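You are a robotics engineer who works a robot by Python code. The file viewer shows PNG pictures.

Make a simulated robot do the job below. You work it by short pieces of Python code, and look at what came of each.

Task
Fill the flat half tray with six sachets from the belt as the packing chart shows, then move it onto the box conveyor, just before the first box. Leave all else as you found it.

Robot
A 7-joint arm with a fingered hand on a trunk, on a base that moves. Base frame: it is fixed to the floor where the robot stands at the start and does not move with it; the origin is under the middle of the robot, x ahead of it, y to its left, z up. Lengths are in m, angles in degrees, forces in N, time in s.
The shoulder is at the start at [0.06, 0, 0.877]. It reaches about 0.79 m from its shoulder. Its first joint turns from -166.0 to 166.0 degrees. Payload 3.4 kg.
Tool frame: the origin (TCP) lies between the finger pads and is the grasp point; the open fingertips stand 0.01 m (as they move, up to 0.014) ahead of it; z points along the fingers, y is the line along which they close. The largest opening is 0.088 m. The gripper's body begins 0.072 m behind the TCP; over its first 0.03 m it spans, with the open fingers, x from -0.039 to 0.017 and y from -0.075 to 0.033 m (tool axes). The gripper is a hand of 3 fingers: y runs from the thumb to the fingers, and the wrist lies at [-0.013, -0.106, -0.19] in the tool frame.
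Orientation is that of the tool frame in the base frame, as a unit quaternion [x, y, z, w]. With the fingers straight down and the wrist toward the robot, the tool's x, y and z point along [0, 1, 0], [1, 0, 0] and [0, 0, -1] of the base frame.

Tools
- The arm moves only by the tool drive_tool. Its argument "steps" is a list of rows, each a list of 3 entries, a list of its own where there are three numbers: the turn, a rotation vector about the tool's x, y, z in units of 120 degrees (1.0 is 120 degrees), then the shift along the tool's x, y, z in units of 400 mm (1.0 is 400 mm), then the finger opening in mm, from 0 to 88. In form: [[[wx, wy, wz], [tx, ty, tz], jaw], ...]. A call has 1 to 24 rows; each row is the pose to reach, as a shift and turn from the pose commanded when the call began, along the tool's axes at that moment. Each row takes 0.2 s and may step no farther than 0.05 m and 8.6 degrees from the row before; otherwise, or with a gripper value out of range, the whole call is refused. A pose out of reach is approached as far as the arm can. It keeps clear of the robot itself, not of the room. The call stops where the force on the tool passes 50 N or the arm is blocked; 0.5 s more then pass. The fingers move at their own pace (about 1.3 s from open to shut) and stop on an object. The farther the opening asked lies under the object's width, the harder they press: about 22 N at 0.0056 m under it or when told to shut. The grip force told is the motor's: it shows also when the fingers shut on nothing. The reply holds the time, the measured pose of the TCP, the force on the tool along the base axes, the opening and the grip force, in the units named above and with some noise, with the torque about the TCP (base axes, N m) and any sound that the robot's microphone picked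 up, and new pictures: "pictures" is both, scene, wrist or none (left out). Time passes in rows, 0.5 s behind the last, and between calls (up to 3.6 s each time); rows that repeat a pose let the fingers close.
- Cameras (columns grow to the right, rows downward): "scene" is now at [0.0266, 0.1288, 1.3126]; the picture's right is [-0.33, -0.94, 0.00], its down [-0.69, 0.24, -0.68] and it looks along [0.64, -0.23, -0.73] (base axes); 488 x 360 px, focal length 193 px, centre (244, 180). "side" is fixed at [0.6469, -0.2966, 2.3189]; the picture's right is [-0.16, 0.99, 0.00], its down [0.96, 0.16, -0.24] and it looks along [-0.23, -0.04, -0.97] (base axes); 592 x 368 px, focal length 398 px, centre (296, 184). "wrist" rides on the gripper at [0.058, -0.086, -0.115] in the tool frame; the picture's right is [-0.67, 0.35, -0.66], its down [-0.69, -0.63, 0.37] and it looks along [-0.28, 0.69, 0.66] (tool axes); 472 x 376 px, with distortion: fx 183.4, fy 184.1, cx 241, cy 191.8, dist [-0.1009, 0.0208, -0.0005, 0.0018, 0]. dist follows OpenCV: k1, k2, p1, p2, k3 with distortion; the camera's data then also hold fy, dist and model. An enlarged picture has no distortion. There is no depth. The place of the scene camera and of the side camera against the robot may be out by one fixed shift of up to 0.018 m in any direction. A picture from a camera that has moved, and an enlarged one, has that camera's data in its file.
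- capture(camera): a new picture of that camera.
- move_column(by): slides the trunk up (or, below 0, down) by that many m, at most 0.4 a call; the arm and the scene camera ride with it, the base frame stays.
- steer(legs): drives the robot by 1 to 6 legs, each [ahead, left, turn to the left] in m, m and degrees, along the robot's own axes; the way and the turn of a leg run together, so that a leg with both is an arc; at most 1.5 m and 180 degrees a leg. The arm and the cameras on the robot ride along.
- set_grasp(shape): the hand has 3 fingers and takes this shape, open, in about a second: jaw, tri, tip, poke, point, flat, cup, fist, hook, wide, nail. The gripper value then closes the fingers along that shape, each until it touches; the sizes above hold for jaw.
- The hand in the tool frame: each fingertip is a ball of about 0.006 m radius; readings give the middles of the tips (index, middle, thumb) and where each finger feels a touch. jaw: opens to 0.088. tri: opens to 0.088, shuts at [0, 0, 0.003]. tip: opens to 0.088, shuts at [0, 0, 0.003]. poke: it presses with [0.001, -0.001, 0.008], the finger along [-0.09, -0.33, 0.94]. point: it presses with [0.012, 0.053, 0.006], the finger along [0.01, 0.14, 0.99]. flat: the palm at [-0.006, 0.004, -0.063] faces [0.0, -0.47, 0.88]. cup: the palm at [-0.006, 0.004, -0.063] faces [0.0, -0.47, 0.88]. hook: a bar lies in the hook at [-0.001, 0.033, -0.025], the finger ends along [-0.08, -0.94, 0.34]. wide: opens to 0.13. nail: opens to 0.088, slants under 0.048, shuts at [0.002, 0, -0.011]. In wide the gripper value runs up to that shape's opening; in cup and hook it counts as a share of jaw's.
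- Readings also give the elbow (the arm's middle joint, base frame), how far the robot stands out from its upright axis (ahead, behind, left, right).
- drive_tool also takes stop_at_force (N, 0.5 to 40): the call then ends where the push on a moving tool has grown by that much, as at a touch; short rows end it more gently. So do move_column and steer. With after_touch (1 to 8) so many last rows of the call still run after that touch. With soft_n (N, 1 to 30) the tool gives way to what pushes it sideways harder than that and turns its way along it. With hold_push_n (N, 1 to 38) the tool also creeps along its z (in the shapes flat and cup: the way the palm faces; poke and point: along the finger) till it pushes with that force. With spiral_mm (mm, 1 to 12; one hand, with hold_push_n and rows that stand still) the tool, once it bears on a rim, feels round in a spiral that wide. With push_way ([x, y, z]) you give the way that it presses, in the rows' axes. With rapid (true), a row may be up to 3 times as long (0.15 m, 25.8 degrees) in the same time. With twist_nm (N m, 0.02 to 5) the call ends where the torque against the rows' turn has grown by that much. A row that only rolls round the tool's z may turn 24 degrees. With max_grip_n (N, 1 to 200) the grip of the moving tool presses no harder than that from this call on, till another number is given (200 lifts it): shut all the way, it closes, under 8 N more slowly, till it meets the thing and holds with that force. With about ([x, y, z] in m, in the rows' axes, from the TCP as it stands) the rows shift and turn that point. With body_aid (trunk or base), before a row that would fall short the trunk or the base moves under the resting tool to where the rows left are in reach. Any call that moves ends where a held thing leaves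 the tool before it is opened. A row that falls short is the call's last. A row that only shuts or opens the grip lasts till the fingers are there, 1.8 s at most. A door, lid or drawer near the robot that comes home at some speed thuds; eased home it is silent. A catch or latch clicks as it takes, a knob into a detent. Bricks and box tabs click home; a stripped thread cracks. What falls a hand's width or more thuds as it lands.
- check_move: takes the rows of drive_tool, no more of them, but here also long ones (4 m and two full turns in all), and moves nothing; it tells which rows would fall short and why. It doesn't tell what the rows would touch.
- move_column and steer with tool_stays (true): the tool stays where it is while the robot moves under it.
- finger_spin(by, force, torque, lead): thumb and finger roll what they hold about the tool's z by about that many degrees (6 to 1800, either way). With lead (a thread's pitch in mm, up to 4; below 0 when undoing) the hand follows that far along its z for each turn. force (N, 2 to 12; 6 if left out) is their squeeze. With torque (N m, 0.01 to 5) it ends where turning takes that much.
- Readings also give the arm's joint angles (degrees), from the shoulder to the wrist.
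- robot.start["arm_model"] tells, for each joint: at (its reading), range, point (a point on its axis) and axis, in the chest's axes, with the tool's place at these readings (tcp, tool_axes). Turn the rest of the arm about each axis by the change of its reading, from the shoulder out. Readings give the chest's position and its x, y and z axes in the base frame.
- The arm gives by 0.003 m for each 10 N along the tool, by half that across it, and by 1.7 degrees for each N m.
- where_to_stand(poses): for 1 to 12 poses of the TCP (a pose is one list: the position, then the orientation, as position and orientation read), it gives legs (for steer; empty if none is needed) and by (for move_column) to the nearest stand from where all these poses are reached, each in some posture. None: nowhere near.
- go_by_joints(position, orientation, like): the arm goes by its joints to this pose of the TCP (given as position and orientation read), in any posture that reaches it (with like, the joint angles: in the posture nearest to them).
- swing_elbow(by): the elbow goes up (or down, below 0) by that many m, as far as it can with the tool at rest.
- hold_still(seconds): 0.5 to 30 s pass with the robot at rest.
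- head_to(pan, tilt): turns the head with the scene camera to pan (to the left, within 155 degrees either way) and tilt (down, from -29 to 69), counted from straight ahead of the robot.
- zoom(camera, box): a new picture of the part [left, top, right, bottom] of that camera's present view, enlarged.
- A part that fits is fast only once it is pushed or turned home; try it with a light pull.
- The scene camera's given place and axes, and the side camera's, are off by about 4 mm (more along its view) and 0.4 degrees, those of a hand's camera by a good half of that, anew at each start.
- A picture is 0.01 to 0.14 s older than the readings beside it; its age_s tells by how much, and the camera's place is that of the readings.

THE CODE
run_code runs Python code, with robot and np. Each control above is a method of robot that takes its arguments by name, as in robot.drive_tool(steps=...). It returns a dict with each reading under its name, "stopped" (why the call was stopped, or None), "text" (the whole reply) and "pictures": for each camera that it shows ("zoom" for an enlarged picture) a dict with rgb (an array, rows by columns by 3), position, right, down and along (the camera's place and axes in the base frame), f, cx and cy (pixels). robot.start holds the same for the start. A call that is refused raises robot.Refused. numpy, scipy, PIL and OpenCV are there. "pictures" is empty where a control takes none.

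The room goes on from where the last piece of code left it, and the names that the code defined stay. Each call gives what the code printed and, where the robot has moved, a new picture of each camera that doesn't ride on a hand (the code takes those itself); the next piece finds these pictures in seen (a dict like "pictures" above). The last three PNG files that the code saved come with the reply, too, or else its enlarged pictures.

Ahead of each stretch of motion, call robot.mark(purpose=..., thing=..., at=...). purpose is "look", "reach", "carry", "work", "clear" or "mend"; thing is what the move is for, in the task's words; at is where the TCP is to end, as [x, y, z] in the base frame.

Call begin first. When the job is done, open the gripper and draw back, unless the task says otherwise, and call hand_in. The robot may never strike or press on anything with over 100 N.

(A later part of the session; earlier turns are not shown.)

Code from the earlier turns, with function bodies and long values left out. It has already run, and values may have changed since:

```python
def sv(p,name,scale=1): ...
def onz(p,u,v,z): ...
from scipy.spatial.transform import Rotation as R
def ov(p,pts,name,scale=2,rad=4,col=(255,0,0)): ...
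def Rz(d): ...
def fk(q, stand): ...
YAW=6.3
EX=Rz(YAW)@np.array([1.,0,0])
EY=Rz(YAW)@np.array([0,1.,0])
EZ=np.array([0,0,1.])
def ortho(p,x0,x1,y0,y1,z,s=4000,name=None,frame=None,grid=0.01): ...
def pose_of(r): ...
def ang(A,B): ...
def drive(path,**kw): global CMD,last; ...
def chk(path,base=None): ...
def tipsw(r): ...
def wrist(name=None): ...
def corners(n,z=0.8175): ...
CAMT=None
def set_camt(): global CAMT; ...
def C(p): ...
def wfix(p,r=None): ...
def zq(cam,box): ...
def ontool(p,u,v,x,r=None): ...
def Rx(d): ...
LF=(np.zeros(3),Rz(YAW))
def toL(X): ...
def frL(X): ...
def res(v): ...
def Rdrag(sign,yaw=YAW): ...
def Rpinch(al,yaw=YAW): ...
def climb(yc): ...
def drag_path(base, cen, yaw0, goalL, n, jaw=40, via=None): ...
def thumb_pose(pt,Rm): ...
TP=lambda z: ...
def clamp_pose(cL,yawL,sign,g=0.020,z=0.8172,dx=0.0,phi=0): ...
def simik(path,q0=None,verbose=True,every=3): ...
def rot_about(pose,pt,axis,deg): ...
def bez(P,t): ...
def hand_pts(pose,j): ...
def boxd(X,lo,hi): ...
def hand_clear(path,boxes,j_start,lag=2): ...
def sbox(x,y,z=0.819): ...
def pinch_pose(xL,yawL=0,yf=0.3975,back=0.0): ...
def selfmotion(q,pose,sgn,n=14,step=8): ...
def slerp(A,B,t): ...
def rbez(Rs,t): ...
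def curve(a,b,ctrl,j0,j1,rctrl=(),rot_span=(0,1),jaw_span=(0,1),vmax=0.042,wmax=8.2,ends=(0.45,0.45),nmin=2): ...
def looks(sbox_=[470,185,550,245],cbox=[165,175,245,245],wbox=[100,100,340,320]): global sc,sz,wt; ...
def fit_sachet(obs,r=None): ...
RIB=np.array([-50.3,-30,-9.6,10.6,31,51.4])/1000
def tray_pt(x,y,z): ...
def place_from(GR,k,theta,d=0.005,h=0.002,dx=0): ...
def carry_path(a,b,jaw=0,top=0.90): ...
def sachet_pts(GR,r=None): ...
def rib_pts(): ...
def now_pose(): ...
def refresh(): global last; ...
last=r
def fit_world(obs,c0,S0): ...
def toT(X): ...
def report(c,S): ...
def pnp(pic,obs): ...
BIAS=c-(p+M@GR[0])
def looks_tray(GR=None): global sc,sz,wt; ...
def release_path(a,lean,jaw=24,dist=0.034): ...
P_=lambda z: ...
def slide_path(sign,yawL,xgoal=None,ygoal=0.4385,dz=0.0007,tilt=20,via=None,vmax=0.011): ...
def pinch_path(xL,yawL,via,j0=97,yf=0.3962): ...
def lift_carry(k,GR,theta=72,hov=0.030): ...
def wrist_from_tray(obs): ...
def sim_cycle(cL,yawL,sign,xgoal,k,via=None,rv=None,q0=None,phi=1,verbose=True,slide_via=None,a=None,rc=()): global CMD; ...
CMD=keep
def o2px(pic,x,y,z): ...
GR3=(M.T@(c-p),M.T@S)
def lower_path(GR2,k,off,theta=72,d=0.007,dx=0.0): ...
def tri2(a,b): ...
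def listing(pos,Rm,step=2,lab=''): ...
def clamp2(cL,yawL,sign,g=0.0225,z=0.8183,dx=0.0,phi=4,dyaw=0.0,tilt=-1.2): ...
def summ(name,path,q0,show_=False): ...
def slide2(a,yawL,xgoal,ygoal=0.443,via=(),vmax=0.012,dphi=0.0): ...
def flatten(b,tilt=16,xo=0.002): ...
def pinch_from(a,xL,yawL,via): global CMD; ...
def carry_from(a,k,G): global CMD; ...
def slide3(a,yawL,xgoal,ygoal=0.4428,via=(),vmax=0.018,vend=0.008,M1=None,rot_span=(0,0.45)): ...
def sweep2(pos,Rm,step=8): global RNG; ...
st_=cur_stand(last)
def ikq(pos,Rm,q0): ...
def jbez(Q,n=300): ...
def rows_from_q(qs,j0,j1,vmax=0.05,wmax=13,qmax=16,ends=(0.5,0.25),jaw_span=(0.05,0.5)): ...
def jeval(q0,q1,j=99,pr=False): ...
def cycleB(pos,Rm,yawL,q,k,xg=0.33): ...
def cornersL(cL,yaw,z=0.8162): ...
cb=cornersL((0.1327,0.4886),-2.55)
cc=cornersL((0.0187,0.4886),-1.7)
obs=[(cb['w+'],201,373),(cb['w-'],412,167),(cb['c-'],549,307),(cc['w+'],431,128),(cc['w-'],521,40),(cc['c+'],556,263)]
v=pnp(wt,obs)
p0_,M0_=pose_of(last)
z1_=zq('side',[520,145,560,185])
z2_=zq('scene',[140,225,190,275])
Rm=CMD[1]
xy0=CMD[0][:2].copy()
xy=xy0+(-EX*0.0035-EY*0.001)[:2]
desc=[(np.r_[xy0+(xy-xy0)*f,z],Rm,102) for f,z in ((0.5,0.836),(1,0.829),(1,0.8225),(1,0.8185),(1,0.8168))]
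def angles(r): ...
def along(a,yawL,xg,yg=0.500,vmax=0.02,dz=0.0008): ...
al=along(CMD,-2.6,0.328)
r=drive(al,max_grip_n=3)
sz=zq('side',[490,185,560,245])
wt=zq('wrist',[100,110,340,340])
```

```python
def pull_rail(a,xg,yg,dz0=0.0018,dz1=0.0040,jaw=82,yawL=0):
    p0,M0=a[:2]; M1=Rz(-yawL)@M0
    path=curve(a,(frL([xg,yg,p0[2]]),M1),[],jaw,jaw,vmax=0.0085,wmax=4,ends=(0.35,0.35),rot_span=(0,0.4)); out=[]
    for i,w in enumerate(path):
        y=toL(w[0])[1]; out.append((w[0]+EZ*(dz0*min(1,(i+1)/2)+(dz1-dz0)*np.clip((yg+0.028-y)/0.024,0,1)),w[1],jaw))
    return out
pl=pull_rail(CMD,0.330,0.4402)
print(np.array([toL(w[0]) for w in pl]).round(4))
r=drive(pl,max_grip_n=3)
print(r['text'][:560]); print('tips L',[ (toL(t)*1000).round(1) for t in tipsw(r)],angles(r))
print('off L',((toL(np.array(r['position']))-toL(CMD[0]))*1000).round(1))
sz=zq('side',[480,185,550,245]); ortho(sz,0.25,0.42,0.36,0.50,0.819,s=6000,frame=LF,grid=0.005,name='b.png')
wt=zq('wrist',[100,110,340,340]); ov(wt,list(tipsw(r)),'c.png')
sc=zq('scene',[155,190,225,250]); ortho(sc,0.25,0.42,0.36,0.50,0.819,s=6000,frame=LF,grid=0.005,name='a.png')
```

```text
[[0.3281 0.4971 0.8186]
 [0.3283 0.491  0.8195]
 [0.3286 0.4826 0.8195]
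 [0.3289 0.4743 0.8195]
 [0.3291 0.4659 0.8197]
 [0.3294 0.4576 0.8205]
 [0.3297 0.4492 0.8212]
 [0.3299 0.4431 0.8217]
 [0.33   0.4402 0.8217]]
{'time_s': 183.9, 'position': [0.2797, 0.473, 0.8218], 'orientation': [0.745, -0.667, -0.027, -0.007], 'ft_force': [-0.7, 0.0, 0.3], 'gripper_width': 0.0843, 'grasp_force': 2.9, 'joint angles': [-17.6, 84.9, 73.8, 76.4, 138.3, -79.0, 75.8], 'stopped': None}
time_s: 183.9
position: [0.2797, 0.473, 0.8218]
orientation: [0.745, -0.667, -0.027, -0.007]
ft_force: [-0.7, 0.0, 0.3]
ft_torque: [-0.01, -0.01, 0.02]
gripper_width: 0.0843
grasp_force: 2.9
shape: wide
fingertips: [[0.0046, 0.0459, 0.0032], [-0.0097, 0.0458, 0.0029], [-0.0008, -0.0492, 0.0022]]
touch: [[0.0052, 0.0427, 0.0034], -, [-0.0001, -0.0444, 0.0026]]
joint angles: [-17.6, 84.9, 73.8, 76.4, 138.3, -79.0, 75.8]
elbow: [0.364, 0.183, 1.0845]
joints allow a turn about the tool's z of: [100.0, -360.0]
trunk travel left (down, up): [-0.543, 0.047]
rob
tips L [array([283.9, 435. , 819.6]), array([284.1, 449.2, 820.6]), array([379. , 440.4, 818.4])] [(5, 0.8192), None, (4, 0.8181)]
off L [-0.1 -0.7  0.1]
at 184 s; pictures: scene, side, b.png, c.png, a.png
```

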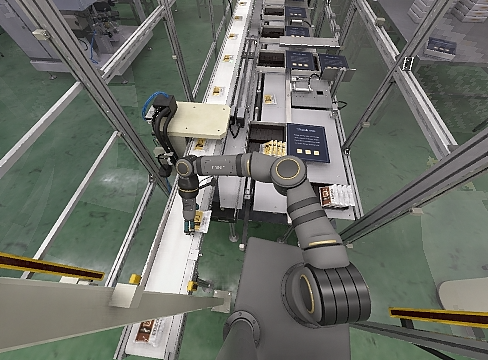

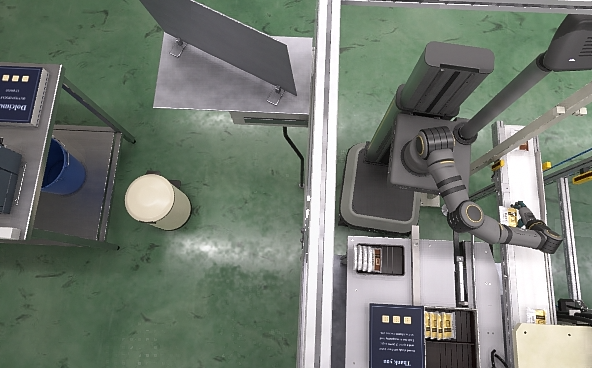

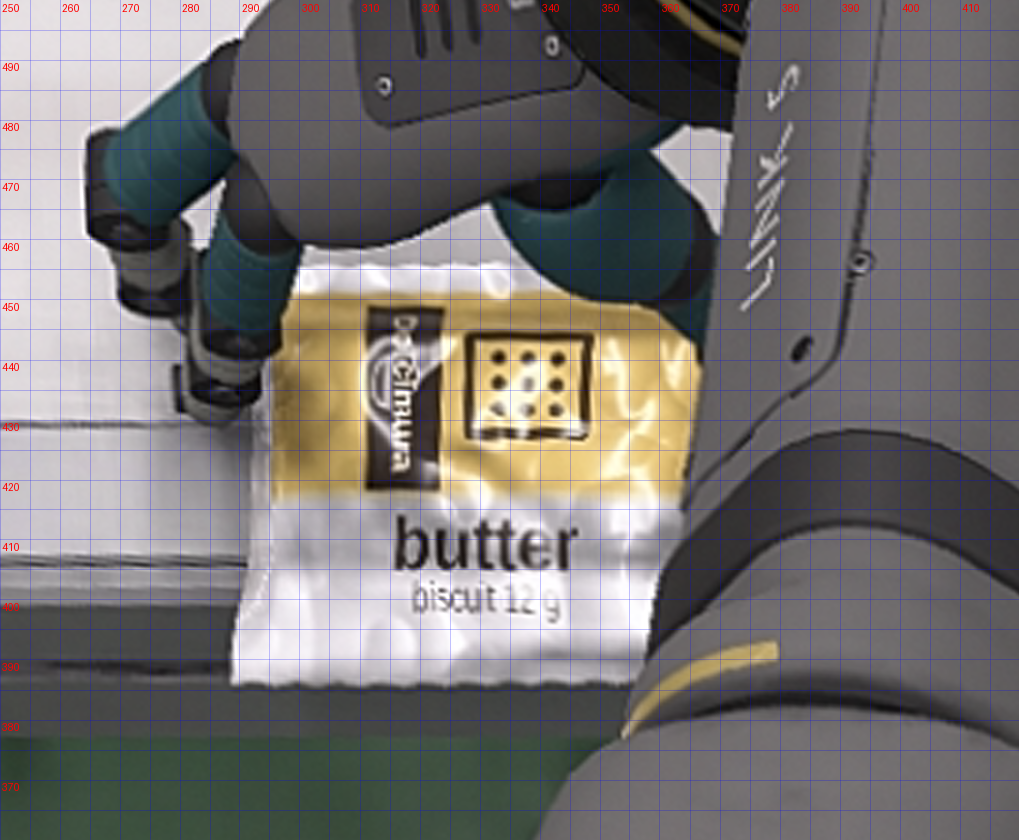

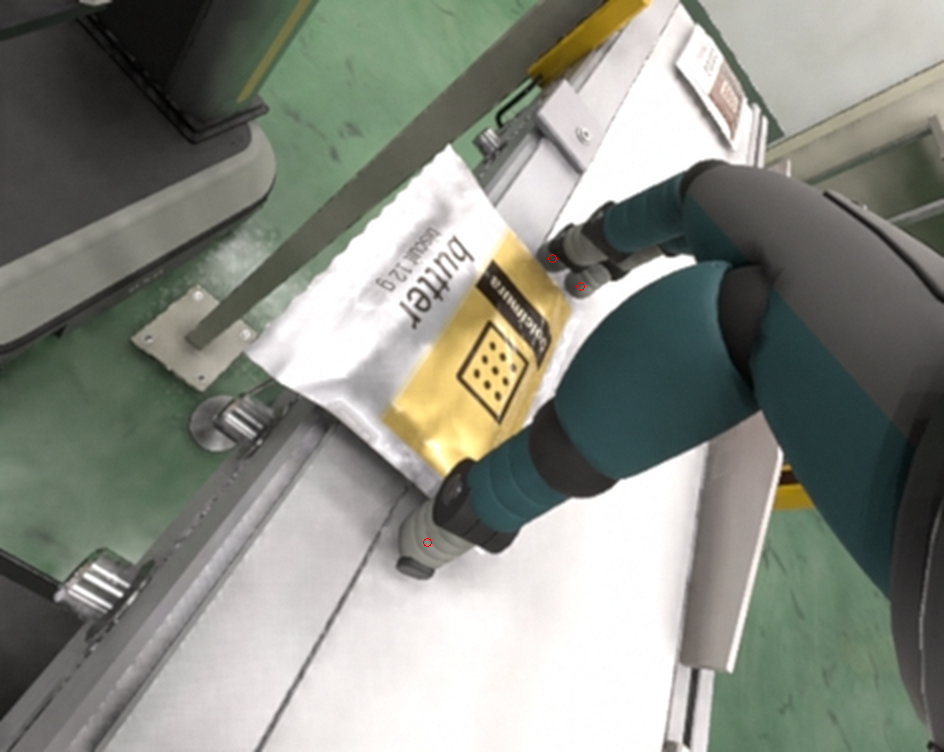

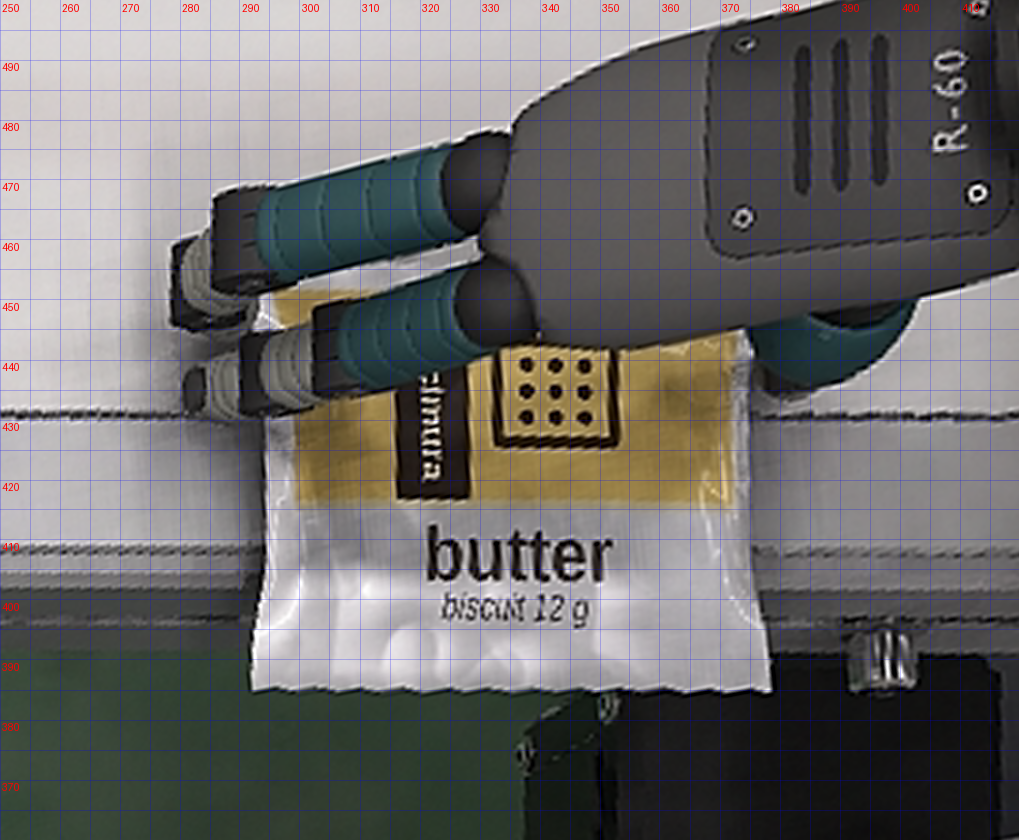

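```python
b=CMD; p_=b[0]-EY*0.001
g=b[0]+b[1]@np.array([0.002,0,0.0025]); p1,M1=rot_about(b,g,EX,3.5); p1=p1-EY*0.001
rel=[(p1,M1,82),(p1,M1,100),(p1+EZ*0.009,M1,100),(p1+EZ*0.025,M1,100)]
pp=pinch_from(rel[-1],0.3345,0.0,[Rpinch(60,YAW-35)])
sb=[sbox(0.3335,0.4195)]; BOLT3=[((0.366,0.385,0.775),(0.378,0.404,0.792))]
print(len(pp),hand_clear(pp,sb,100),hand_clear(pp,BOLT3,100))
print(chk(rel+pp[:-6])); qs=summ('pinch',rel+pp,np.array(last['joint angles']))
robot.mark(purpose='reach',thing='butter sachet 5: its overhanging edge',at=pp[-1][0].tolist())
r=drive(rel+pp[:-6],max_grip_n=3)
o_=toL(np.array(r['position']))-toL(CMD[0]); print('off L',(o_*1000).round(1),'ang',ang(CMD[1],pose_of(r)[1]))
print('tips L',[ (toL(t)*1000).round(1) for t in tipsw(r)])
sz=zq('side',[480,185,550,245]); ortho(sz,0.25,0.42,0.36,0.50,0.819,s=6000,frame=LF,grid=0.005,name='b.png')
wt=zq('wrist',[100,110,340,340]); ov(wt,tipsw(last),'c.png')
sc=zq('scene',[155,190,225,250]); ortho(sc,0.25,0.42,0.36,0.50,0.819,s=6000,frame=LF,grid=0.005,name='a.png')
```

```text
21 [15 16 17 18 20 21 20 20 20 20 21 21 21 19 13  9  6  8 10 -6 -6] [60 64 68 72 74 72 69 66 64 61 58 54 48 42 31 28 23 21 20 20 20]
every row is in reach
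fingertips at the last pose, as now bent (base frame): [[0.299, 0.391, 0.789], [0.285, 0.388, 0.79], [0.289, 0.428, 0.876]]
pinch 25 end [ 16.  76.  71. 134.  73. -41.  28.] lim 7 err 0.0000 pole 0.146 self 0.085 dq 7
{'time_s': 189.5, 'position': [0.292, 0.4054, 0.8337], 'orientation': [0.842, 0.045, -0.031, -0.537], 'ft_force': [0.3, 0.7, 0.0], 'gripper_width': 0.0378, 'grasp_force': 0.1, 'joint angles': [24.4, 75.2, 73.9, 138.9, 76.6, -41.8, 23.2], 'stopped': None}
off L [ 0.2 -0.6  1. ] ang 0.23579582088527423
tips L [array([340. , 362.8, 809.8]), array([325.7, 362.5, 810.1]), array([334.6, 384.6, 856.5])]
at 190 s; pictures: scene, side, b.png, c.png, a.png
```

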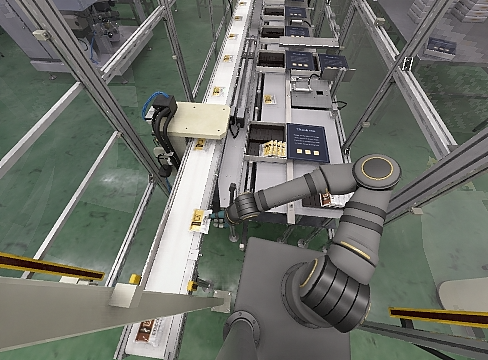

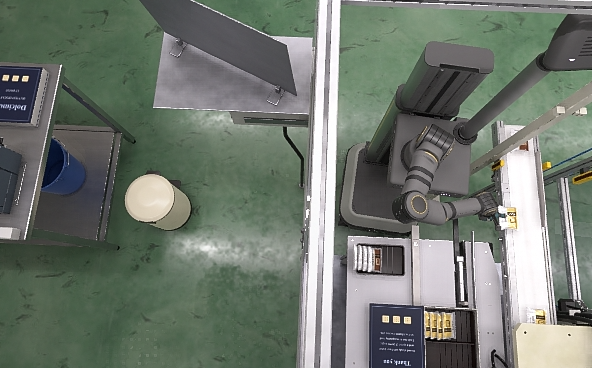

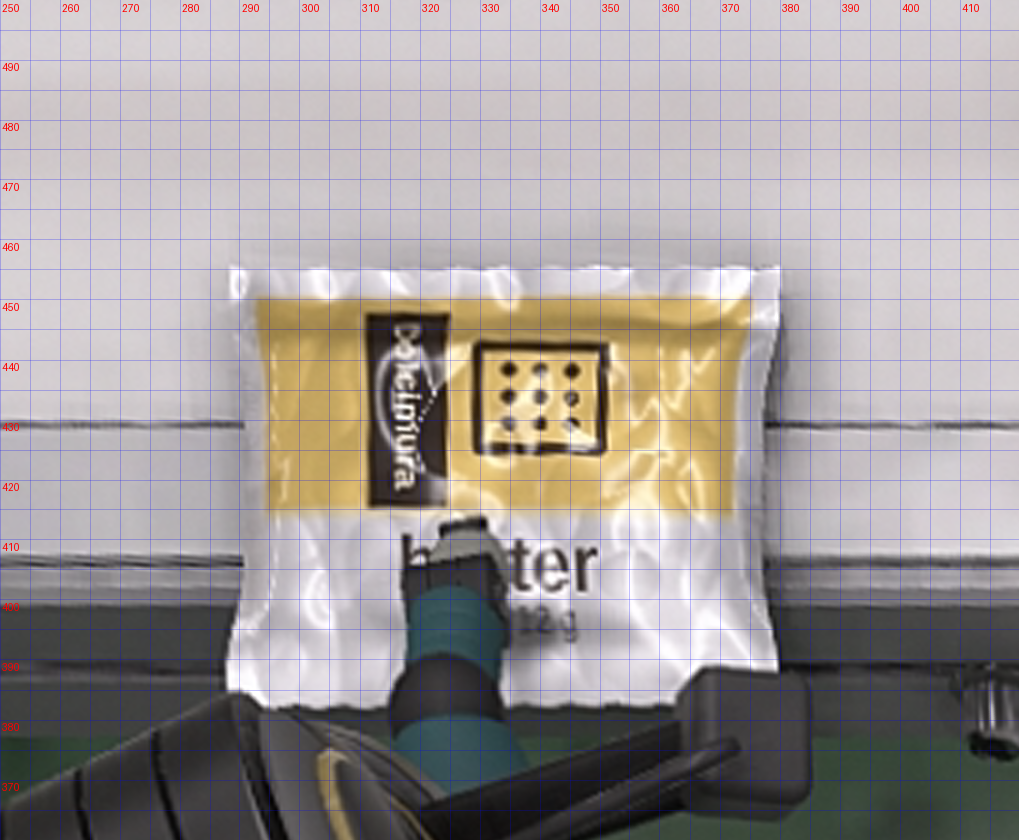

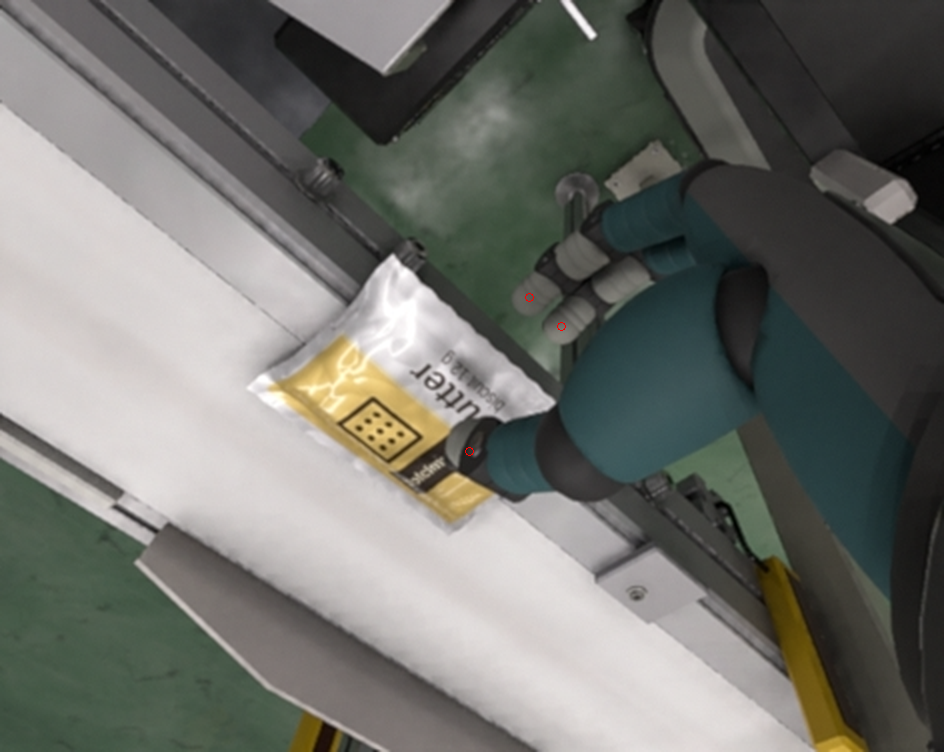

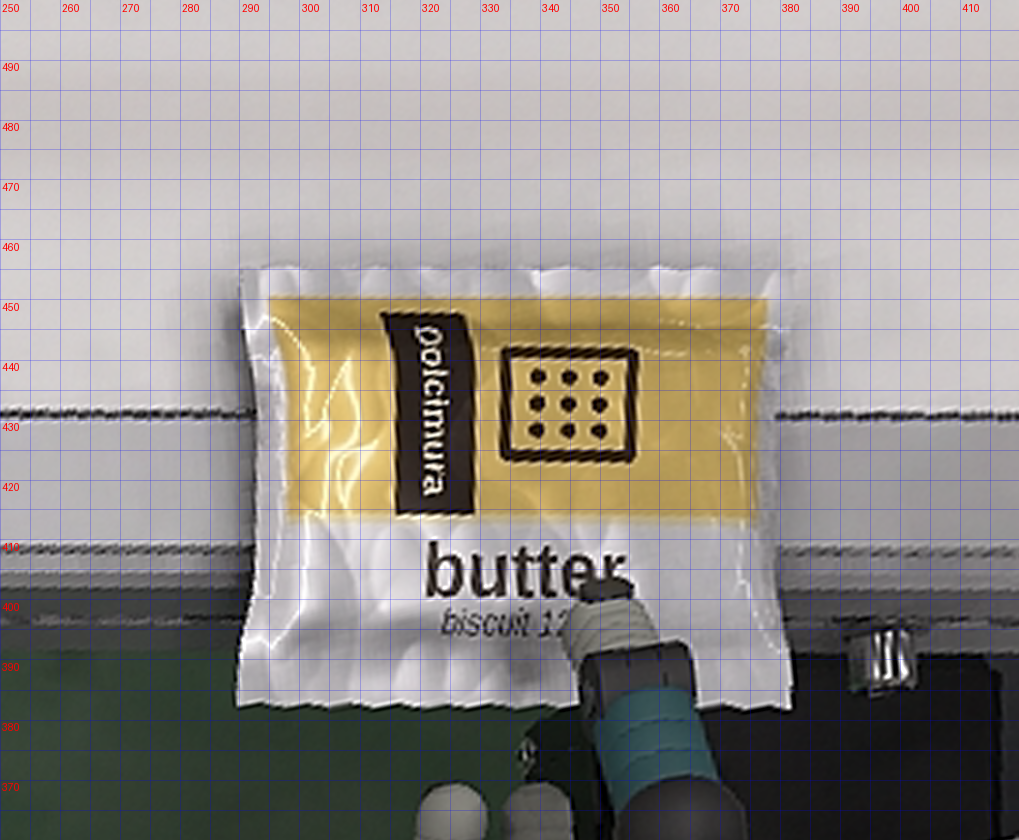

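```python
rest=[(w[0]-EZ*0.0003+EX*0.0015-EY*0.0006,w[1],w[2]) for w in pp[-6:]]
r=drive(rest,max_grip_n=4)
print(r['text'][:560]); print('tips L',[ (toL(t)*1000).round(1) for t in tipsw(r)],angles(r))
wt=zq('wrist',[100,110,340,340]); ov(wt,sachet_pts(GR3),'c.png')
sz=zq('side',[480,185,550,245]); ortho(sz,0.25,0.42,0.36,0.50,0.819,s=6000,frame=LF,grid=0.005,name='b.png')
GRc=(np.array([-0.0015,-0.0065,0.0185]),R.from_matrix([[0.998,-0.03,-0.05],[-0.055,-0.155,-0.985],[0.022,0.987,-0.157]]).as_matrix())
path,plc=lift_carry(4,GRc,hov=0.028)
qs=summ('carry',path,np.array(last['joint angles']),True); print(chk(path))
```

```text
{'time_s': 192.7, 'position': [0.2898, 0.4326, 0.8197], 'orientation': [0.842, 0.045, -0.031, -0.537], 'ft_force': [-0.6, 0.4, 0.5], 'gripper_width': 0.0053, 'grasp_force': 4.1, 'joint angles': [17.1, 77.4, 71.6, 133.7, 73.7, -42.0, 26.6], 'stopped': None}
time_s: 192.7
position: [0.2898, 0.4326, 0.8197]
orientation: [0.842, 0.045, -0.031, -0.537]
ft_force: [-0.6, 0.4, 0.5]
mean force: [-0.08, -0.08, -0.04]
ft_torque: [0.05, 0.01, -0.01]
gripper_width: 0.0053
grasp_force: 4.1
shape: wide
fingertips: [[0.0054, 0.0069, 0.004], [-0.0095, 0.0085, 0.003], [0.0003, -0.0108, 0.0032]]
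touch: [[0.0054, 0.0042, 0.0022], [-0.0091, 0.0044, 0.0022], [0.0009, -0.0071, 0.0043]]
joint angles: [17.1, 77.4, 71.6, 133.7, 73.7, -42.0, 26.6]
elbow: [0.3836, 0.0287, 1.1147]
joints allow a turn about the tool's z of: [130.0, -40
tips L [array([340.9, 398.9, 811.7]), array([326. , 397.3, 810.8]), array([335.9, 405.6, 828.1])] [(-81, 0.8149), (-75, 0.8148), (78, 0.8243)]
carry 18 end [ 58.  62.  69. 114.  89. -82. -40.] lim 10 err 0.0000 pole 0.178 self 0.088 dq 8
    [0.336 0.397 0.823] [ 17.  77.  72. 134.  74. -42.  26.] pole 0.178
    [0.336 0.396 0.83 ] [ 18.  76.  73. 134.  76. -43.  26.] pole 0.178
    [0.336 0.395 0.843] [ 19.  75.  76. 135.  79. -43.  24.] pole 0.178
    [0.341 0.383 0.855] [ 21.  73.  79. 136.  86. -46.  20.] pole 0.182
    [0.351 0.356 0.867] [ 26.  70.  83. 136.  94. -51.  14.] pole 0.196
    [0.364 0.321 0.876] [ 33.  68.  87. 137. 101. -56.   7.] pole 0.215
    [0.378 0.285 0.882] [ 39.  67.  89. 137. 105. -60.   0.] pole 0.237
    [0.392 0.249 0.886] [ 45.  66.  91. 137. 108. -65.  -6.] pole 0.249
    [0.406 0.213 0.888] [ 51.  66.  92. 136. 110. -69. -12.] pole 0.249
    [0.42  0.177 0.889] [ 55.  65.  92. 135. 110. -73. -17.] pole 0.249
    [0.434 0.141 0.889] [ 59.  64.  91. 133. 109. -75. -23.] pole 0.249
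    [0.448 0.105 0.887] [ 62.  63.  89. 131. 108. -78. -28.] pole 0.249
    [0.462 0.069 0.884] [ 63.  62.  87. 128. 106. -80. -32.] pole 0.249
    [0.476 0.033 0.879] [ 64.  61.  84. 125. 103. -81. -36.] pole 0.249
    [ 0.489 -0.003  0.872] [ 64.  61.  80. 121.  99. -81. -39.] pole 0.249
    [ 0.502 -0.037  0.86 ] [ 62.  61.  76. 117.  95. -81. -41.] pole 0.249
    [ 0.51  -0.057  0.846] [ 59.  61.  71. 115.  91. -81. -41.] pole 0.249
    [ 0.512 -0.062  0.839] [ 58.  62.  69. 114.  89. -82. -40.] pole 0.249
every row is in reach
fingertips at the last pose, as now bent (base frame): [[0.521, -0.011, 0.834], [0.507, -0.014, 0.835], [0.515, 0.006, 0.838]]
at 193 s; pictures: scene, side, c.png, b.png
```

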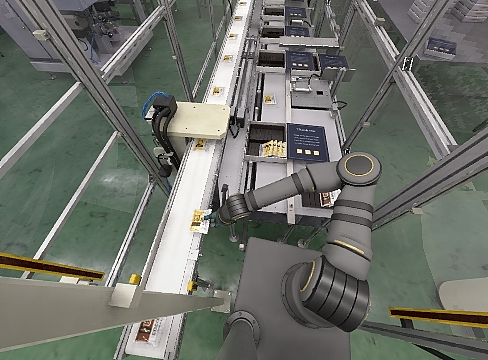

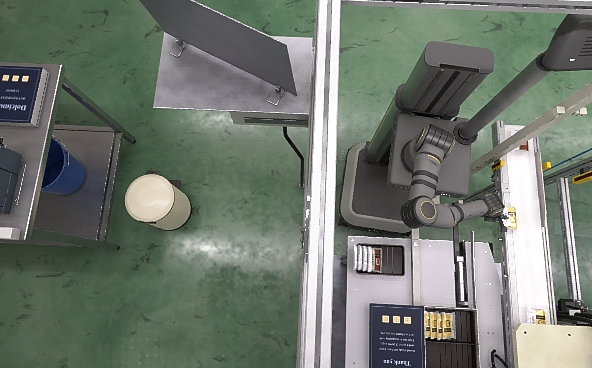

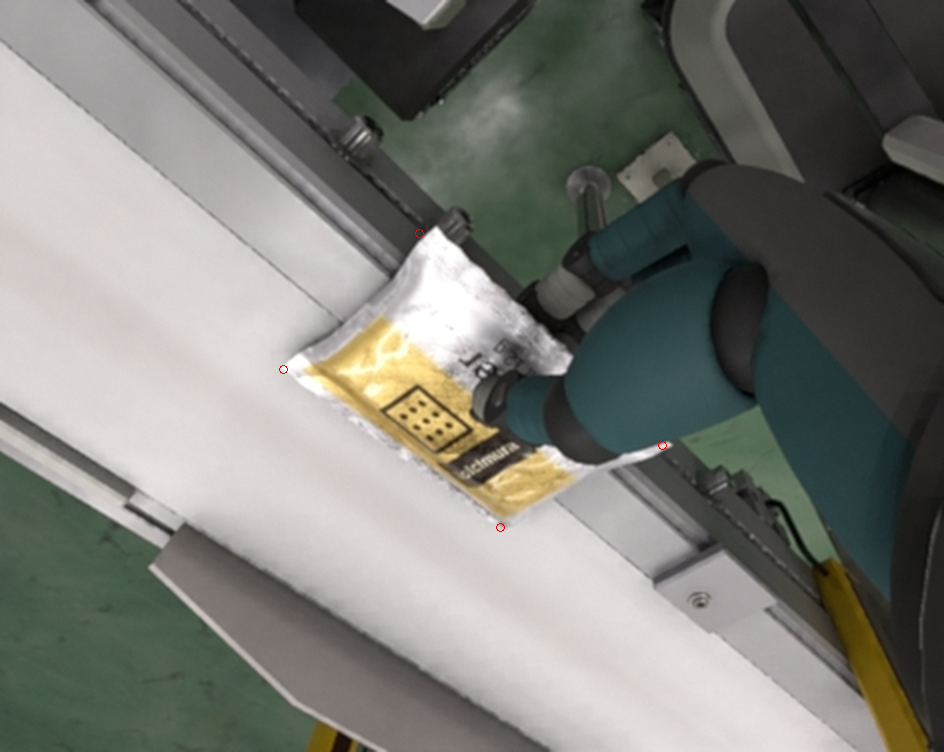

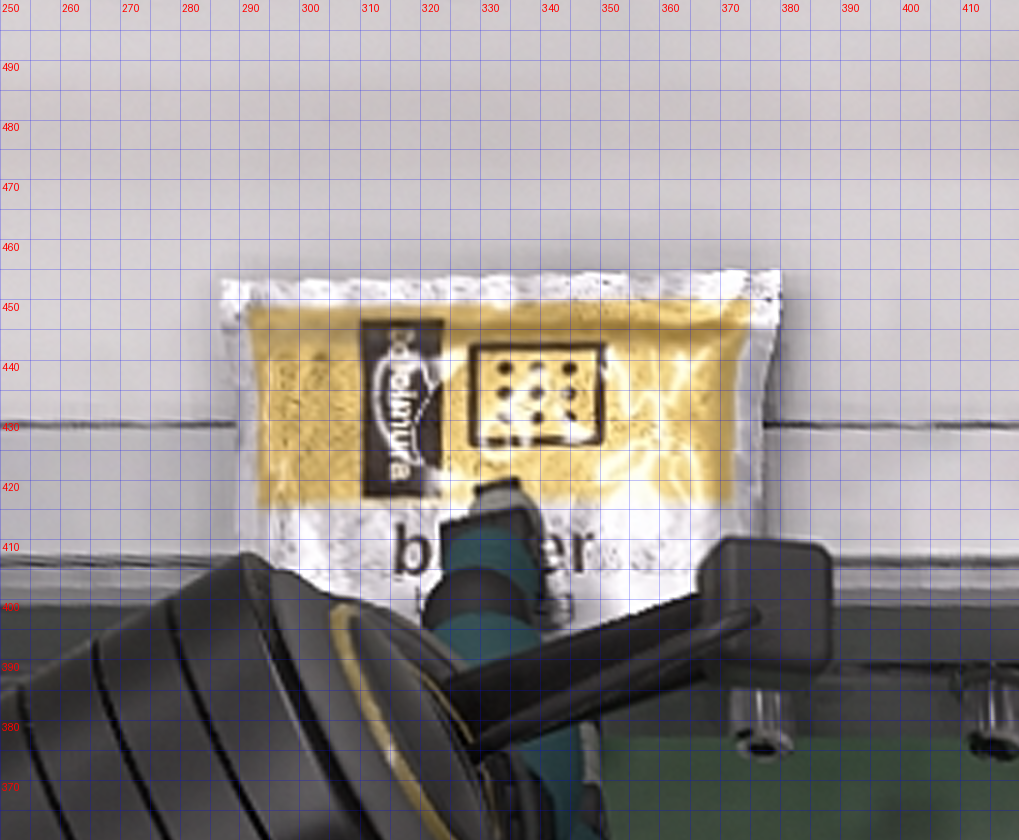

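```python
g1=zq('scene',[300,90,488,300]); sv(g1,'a.png',2)
print('elbow min y',min(fk(q,st_)[2][3][1] for q in qs),[fk(q,st_)[2][3].round(2) for q in qs[10:]])
S0=seen['scene']; print(onz(C(S0),328,249,0.0),onz(C(S0),352,147,0.0))
S1=seen['side']
for z in (1.8,1.9,2.0,2.1): print(z,onz(C(S1),322,100,z).round(2),onz(C(S1),316,300,z).round(2))
```

```text
elbow min y -0.11855644206231356 [array([ 0.28, -0.11,  1.19]), array([ 0.27, -0.11,  1.19]), array([ 0.26, -0.12,  1.19]), array([ 0.26, -0.12,  1.19]), array([ 0.26, -0.12,  1.19]), array([ 0.27, -0.12,  1.19]), array([ 0.28, -0.11,  1.19]), array([ 0.28, -0.11,  1.18])]
[ 0.5283 -0.2977  0.    ] [ 1.6101 -0.5505 -0.    ]
1.8 [ 0.39 -0.31  1.8 ] [ 0.66 -0.28  1.8 ]
1.9 [ 0.44 -0.31  1.9 ] [ 0.66 -0.28  1.9 ]
2.0 [ 0.49 -0.31  2.  ] [ 0.66 -0.29  2.  ]
2.1 [ 0.54 -0.3   2.1 ] [ 0.65 -0.29  2.1 ]
at 193 s; pictures: a.png
```

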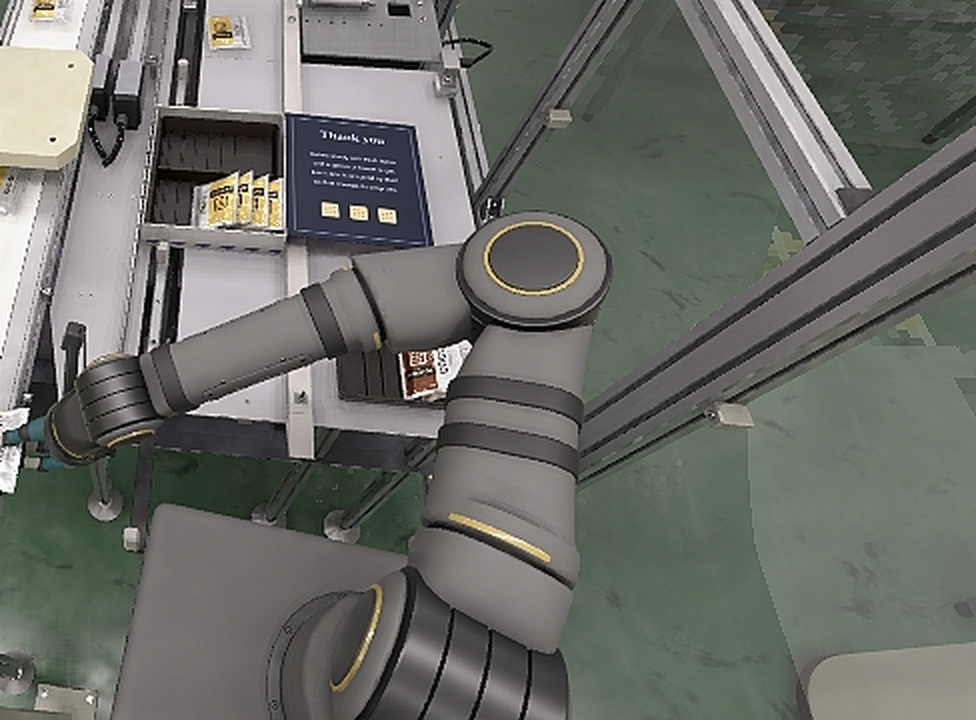

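```python
robot.mark(purpose='carry',thing='butter sachet 5 into the tray',at=plc[0].tolist())
r=drive(path,max_grip_n=4)
print(r['text'][:500])
looks_tray(GRc)
```

```text
{'time_s': 197.5, 'position': [0.5148, -0.0065, 0.8404], 'orientation': [0.997, 0.028, 0.004, -0.078], 'ft_force': [0.3, 0.9, 0.4], 'gripper_width': 0.0063, 'grasp_force': 3.6, 'joint angles': [58.8, 62.7, 70.3, 114.5, 88.6, -82.4, -40.6], 'stopped': None}
time_s: 197.5
position: [0.5148, -0.0065, 0.8404]
orientation: [0.997, 0.028, 0.004, -0.078]
ft_force: [0.3, 0.9, 0.4]
ft_torque: [0.02, 0.03, 0.0]
gripper_width: 0.0063
grasp_force: 3.6
shape: wide
fingertips: [[0.0059, 0.0072, 0.0025], [-0.009, 0.0087, 0.0034], [-0.0002, -0.011, 0.002]]
touch: [[0.0045, 0.0028, 0.0035], [-0.009, 0.0028, 0.0016], [-0.0002, -0.0067, 0.0036]]
joint angles: [58.8, 62.7, 70.3, 114.5, 88.6, -82.4, -40.6]
elbow: [0.2807, -0.1112, 1.1803]
joints allow a turn about the
at 197 s; pictures: scene, side, b.png, c.png, a.png
```

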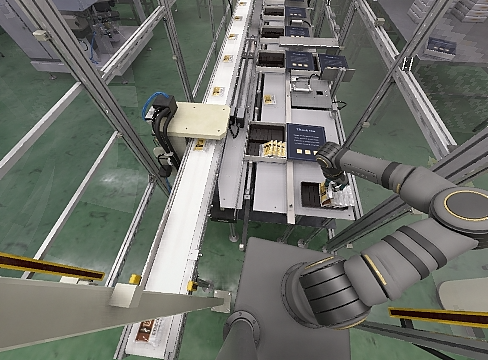

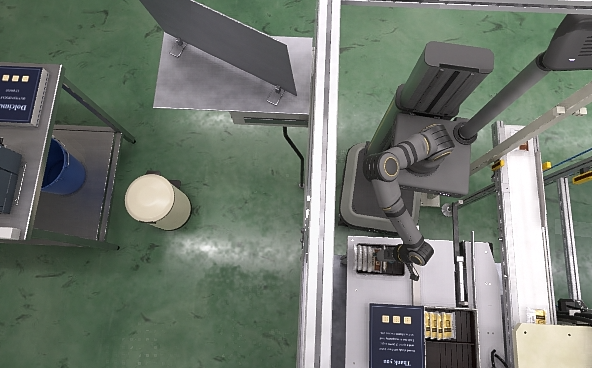

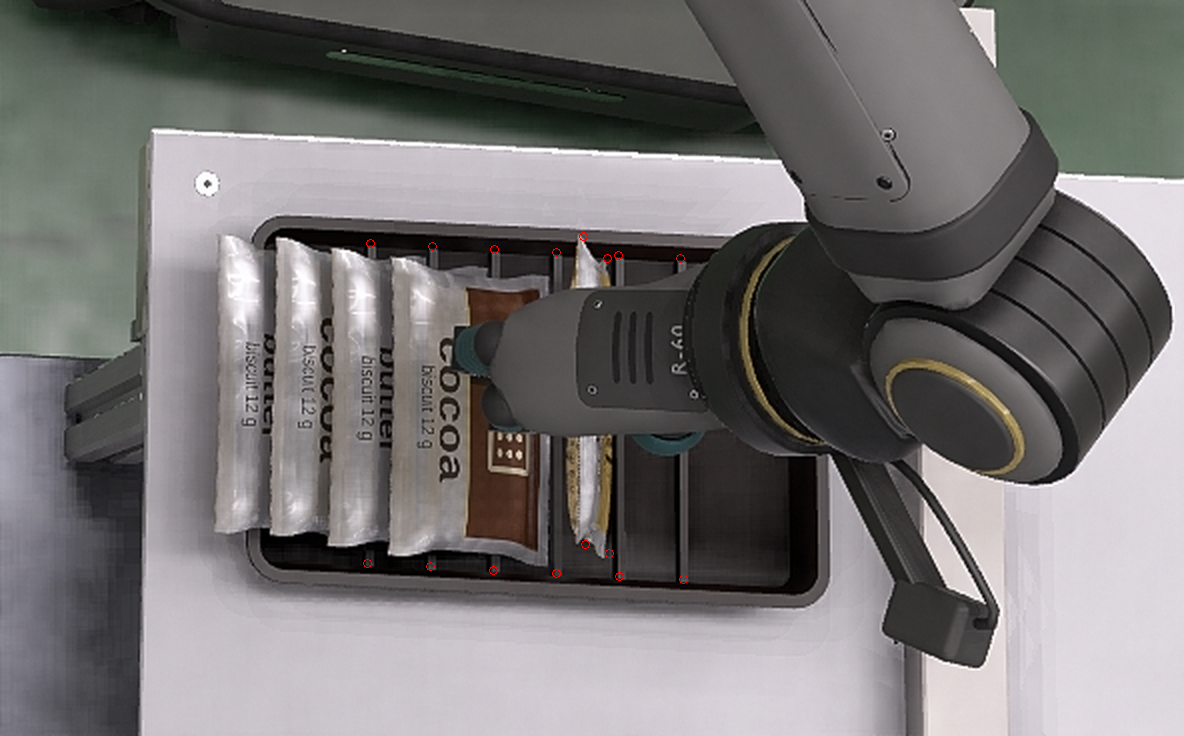

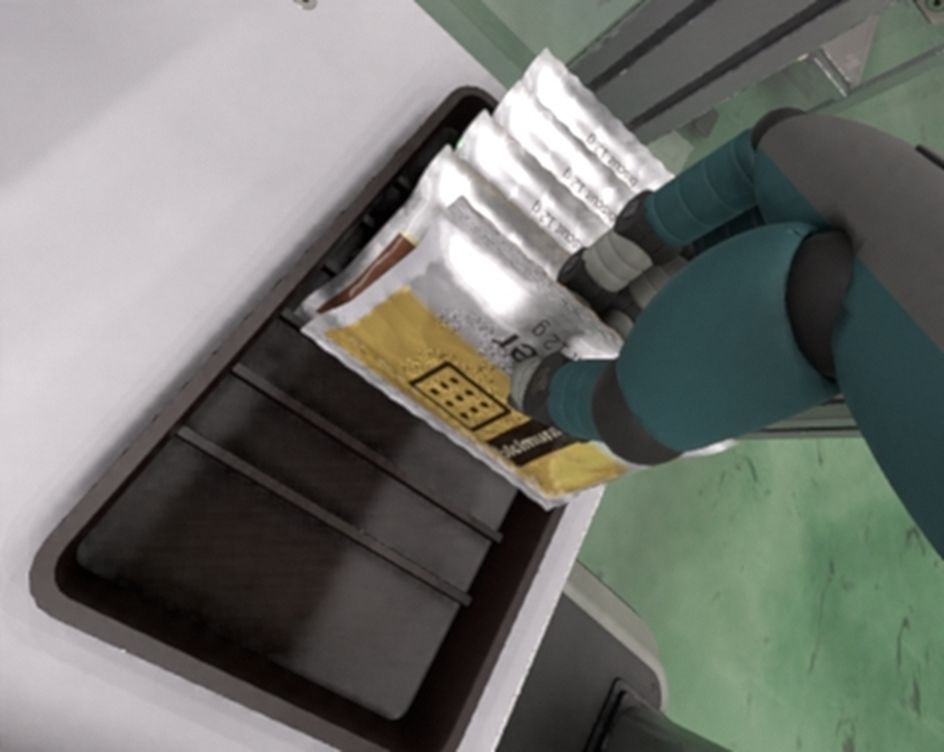

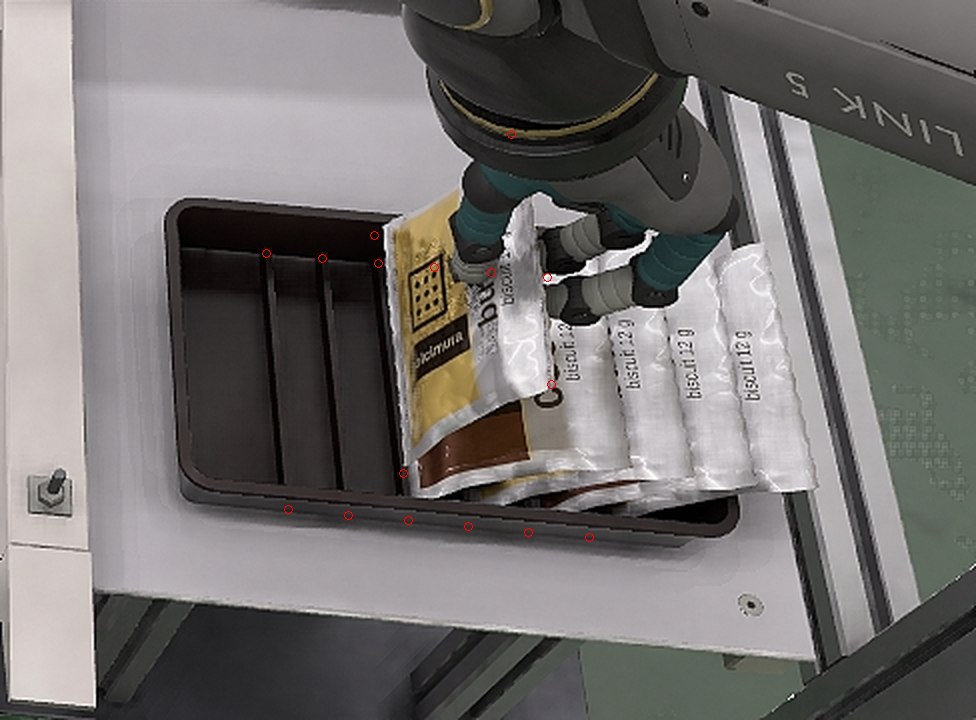

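```python
ro=[(tray_pt(0.0515,RIB[k],0.7587),u,v) for k,(u,v) in {5:(182,429),4:(237,366),3:(283,314)}.items()]+[(tray_pt(-0.0515,RIB[k],0.7587),u,v) for k,(u,v) in {4:(503,537),5:(472,599)}.items()]
wq=wrist_from_tray(ro)
obs=[('c+',sc,382,222),('c-',sc,406,467),('w-',sc,554,385),('w-',sz,581,236),('w+',sz,577,545),('c+',sz,604,558),('c-',sz,605,259),('c+',wq,300,329),('c-',wq,547,507),('w+',wq,461,194)]
p,M=pose_of(last); c,S=fit_world(obs,p+BIAS+M@GRc[0],M@GRc[1]); report(c,S)
GR2=(M.T@(c-BIAS-p),M.T@S); print(GR2); off=np.array(last['position'])-CMD[0]; print('off',off)
path,plc=lower_path(GR2,4,off*[1,1,0.5])
```

```text
shift mm [-1.7  3.7  1.4] rot [-0.09  0.01  0.2 ] [ 0.3  0.4 -0.1  0.4  0.7 -1.4 -0.6  0.1 -0.4  0.5]
res [ 0.5  1.8 -0.3  0.   0.6 -0.   0.  -0.5  0.8 -0.8  0.6  0.2  0.7  1.6 -0.1 -0.5  0.4 -0.4 -0.5 -0.9]
c+ [ 47.1  19.7 790.7]
c- [-45.9  20.9 788.3]
w+ [ 45.   -3.3 860. ]
w- [-48.   -2.  857.6]
tilt 71.7
(array([-0.0007, -0.0054,  0.016 ]), array([[ 0.9991, -0.0004, -0.0436],
       [-0.0431, -0.1638, -0.9856],
       [-0.0067,  0.9865, -0.1637]]))
off [-0.0009 -0.0012  0.0011]
[ 47.  21. 785.] [-46.  22. 784.]
[ 46.  22. 778.] [-47.  22. 778.]
[ 46.  22. 770.] [-47.  22. 770.]
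[ 46.  23. 763.] [-47.  23. 763.]
[ 46.  23. 757.] [-47.  23. 757.]
[ 46.  23. 755.] [-47.  23. 755.]
at 197 s; pictures: none, as the robot has not moved
```

```python
r=drive(path,max_grip_n=4)
print([ (toT(x+BIAS)*1000).round(1) for x in sachet_pts(GR2)])
looks_tray(GR2)
e4=zq('scene',[120,290,190,358]); ortho(e4,-0.06,0.10,0.41,0.56,0.8162,s=5000,frame=LF,grid=0.005,name='b.png')
```

```text
{'time_s': 199.0, 'position': [0.5152, -0.0039, 0.805], 'orientation': [0.996, 0.034, -0.009, -0.076], 'ft_force': [0.0, -1.0, 2.3], 'gripper_width': 0.0064, 'grasp_force': 3.8, 'joint angles': [55.1, 67.0, 65.5, 112.3, 84.9, -81.5, -39.4], 'stopped': None}
[array([ 46.3,  22.8, 754.1]), array([-46.7,  22.7, 754. ]), array([ 46.3,  -0. , 823.4]), array([-46.7,  -0.1, 823.4])]
at 201 s; pictures: scene, side, c.png, a.png, b.png
```

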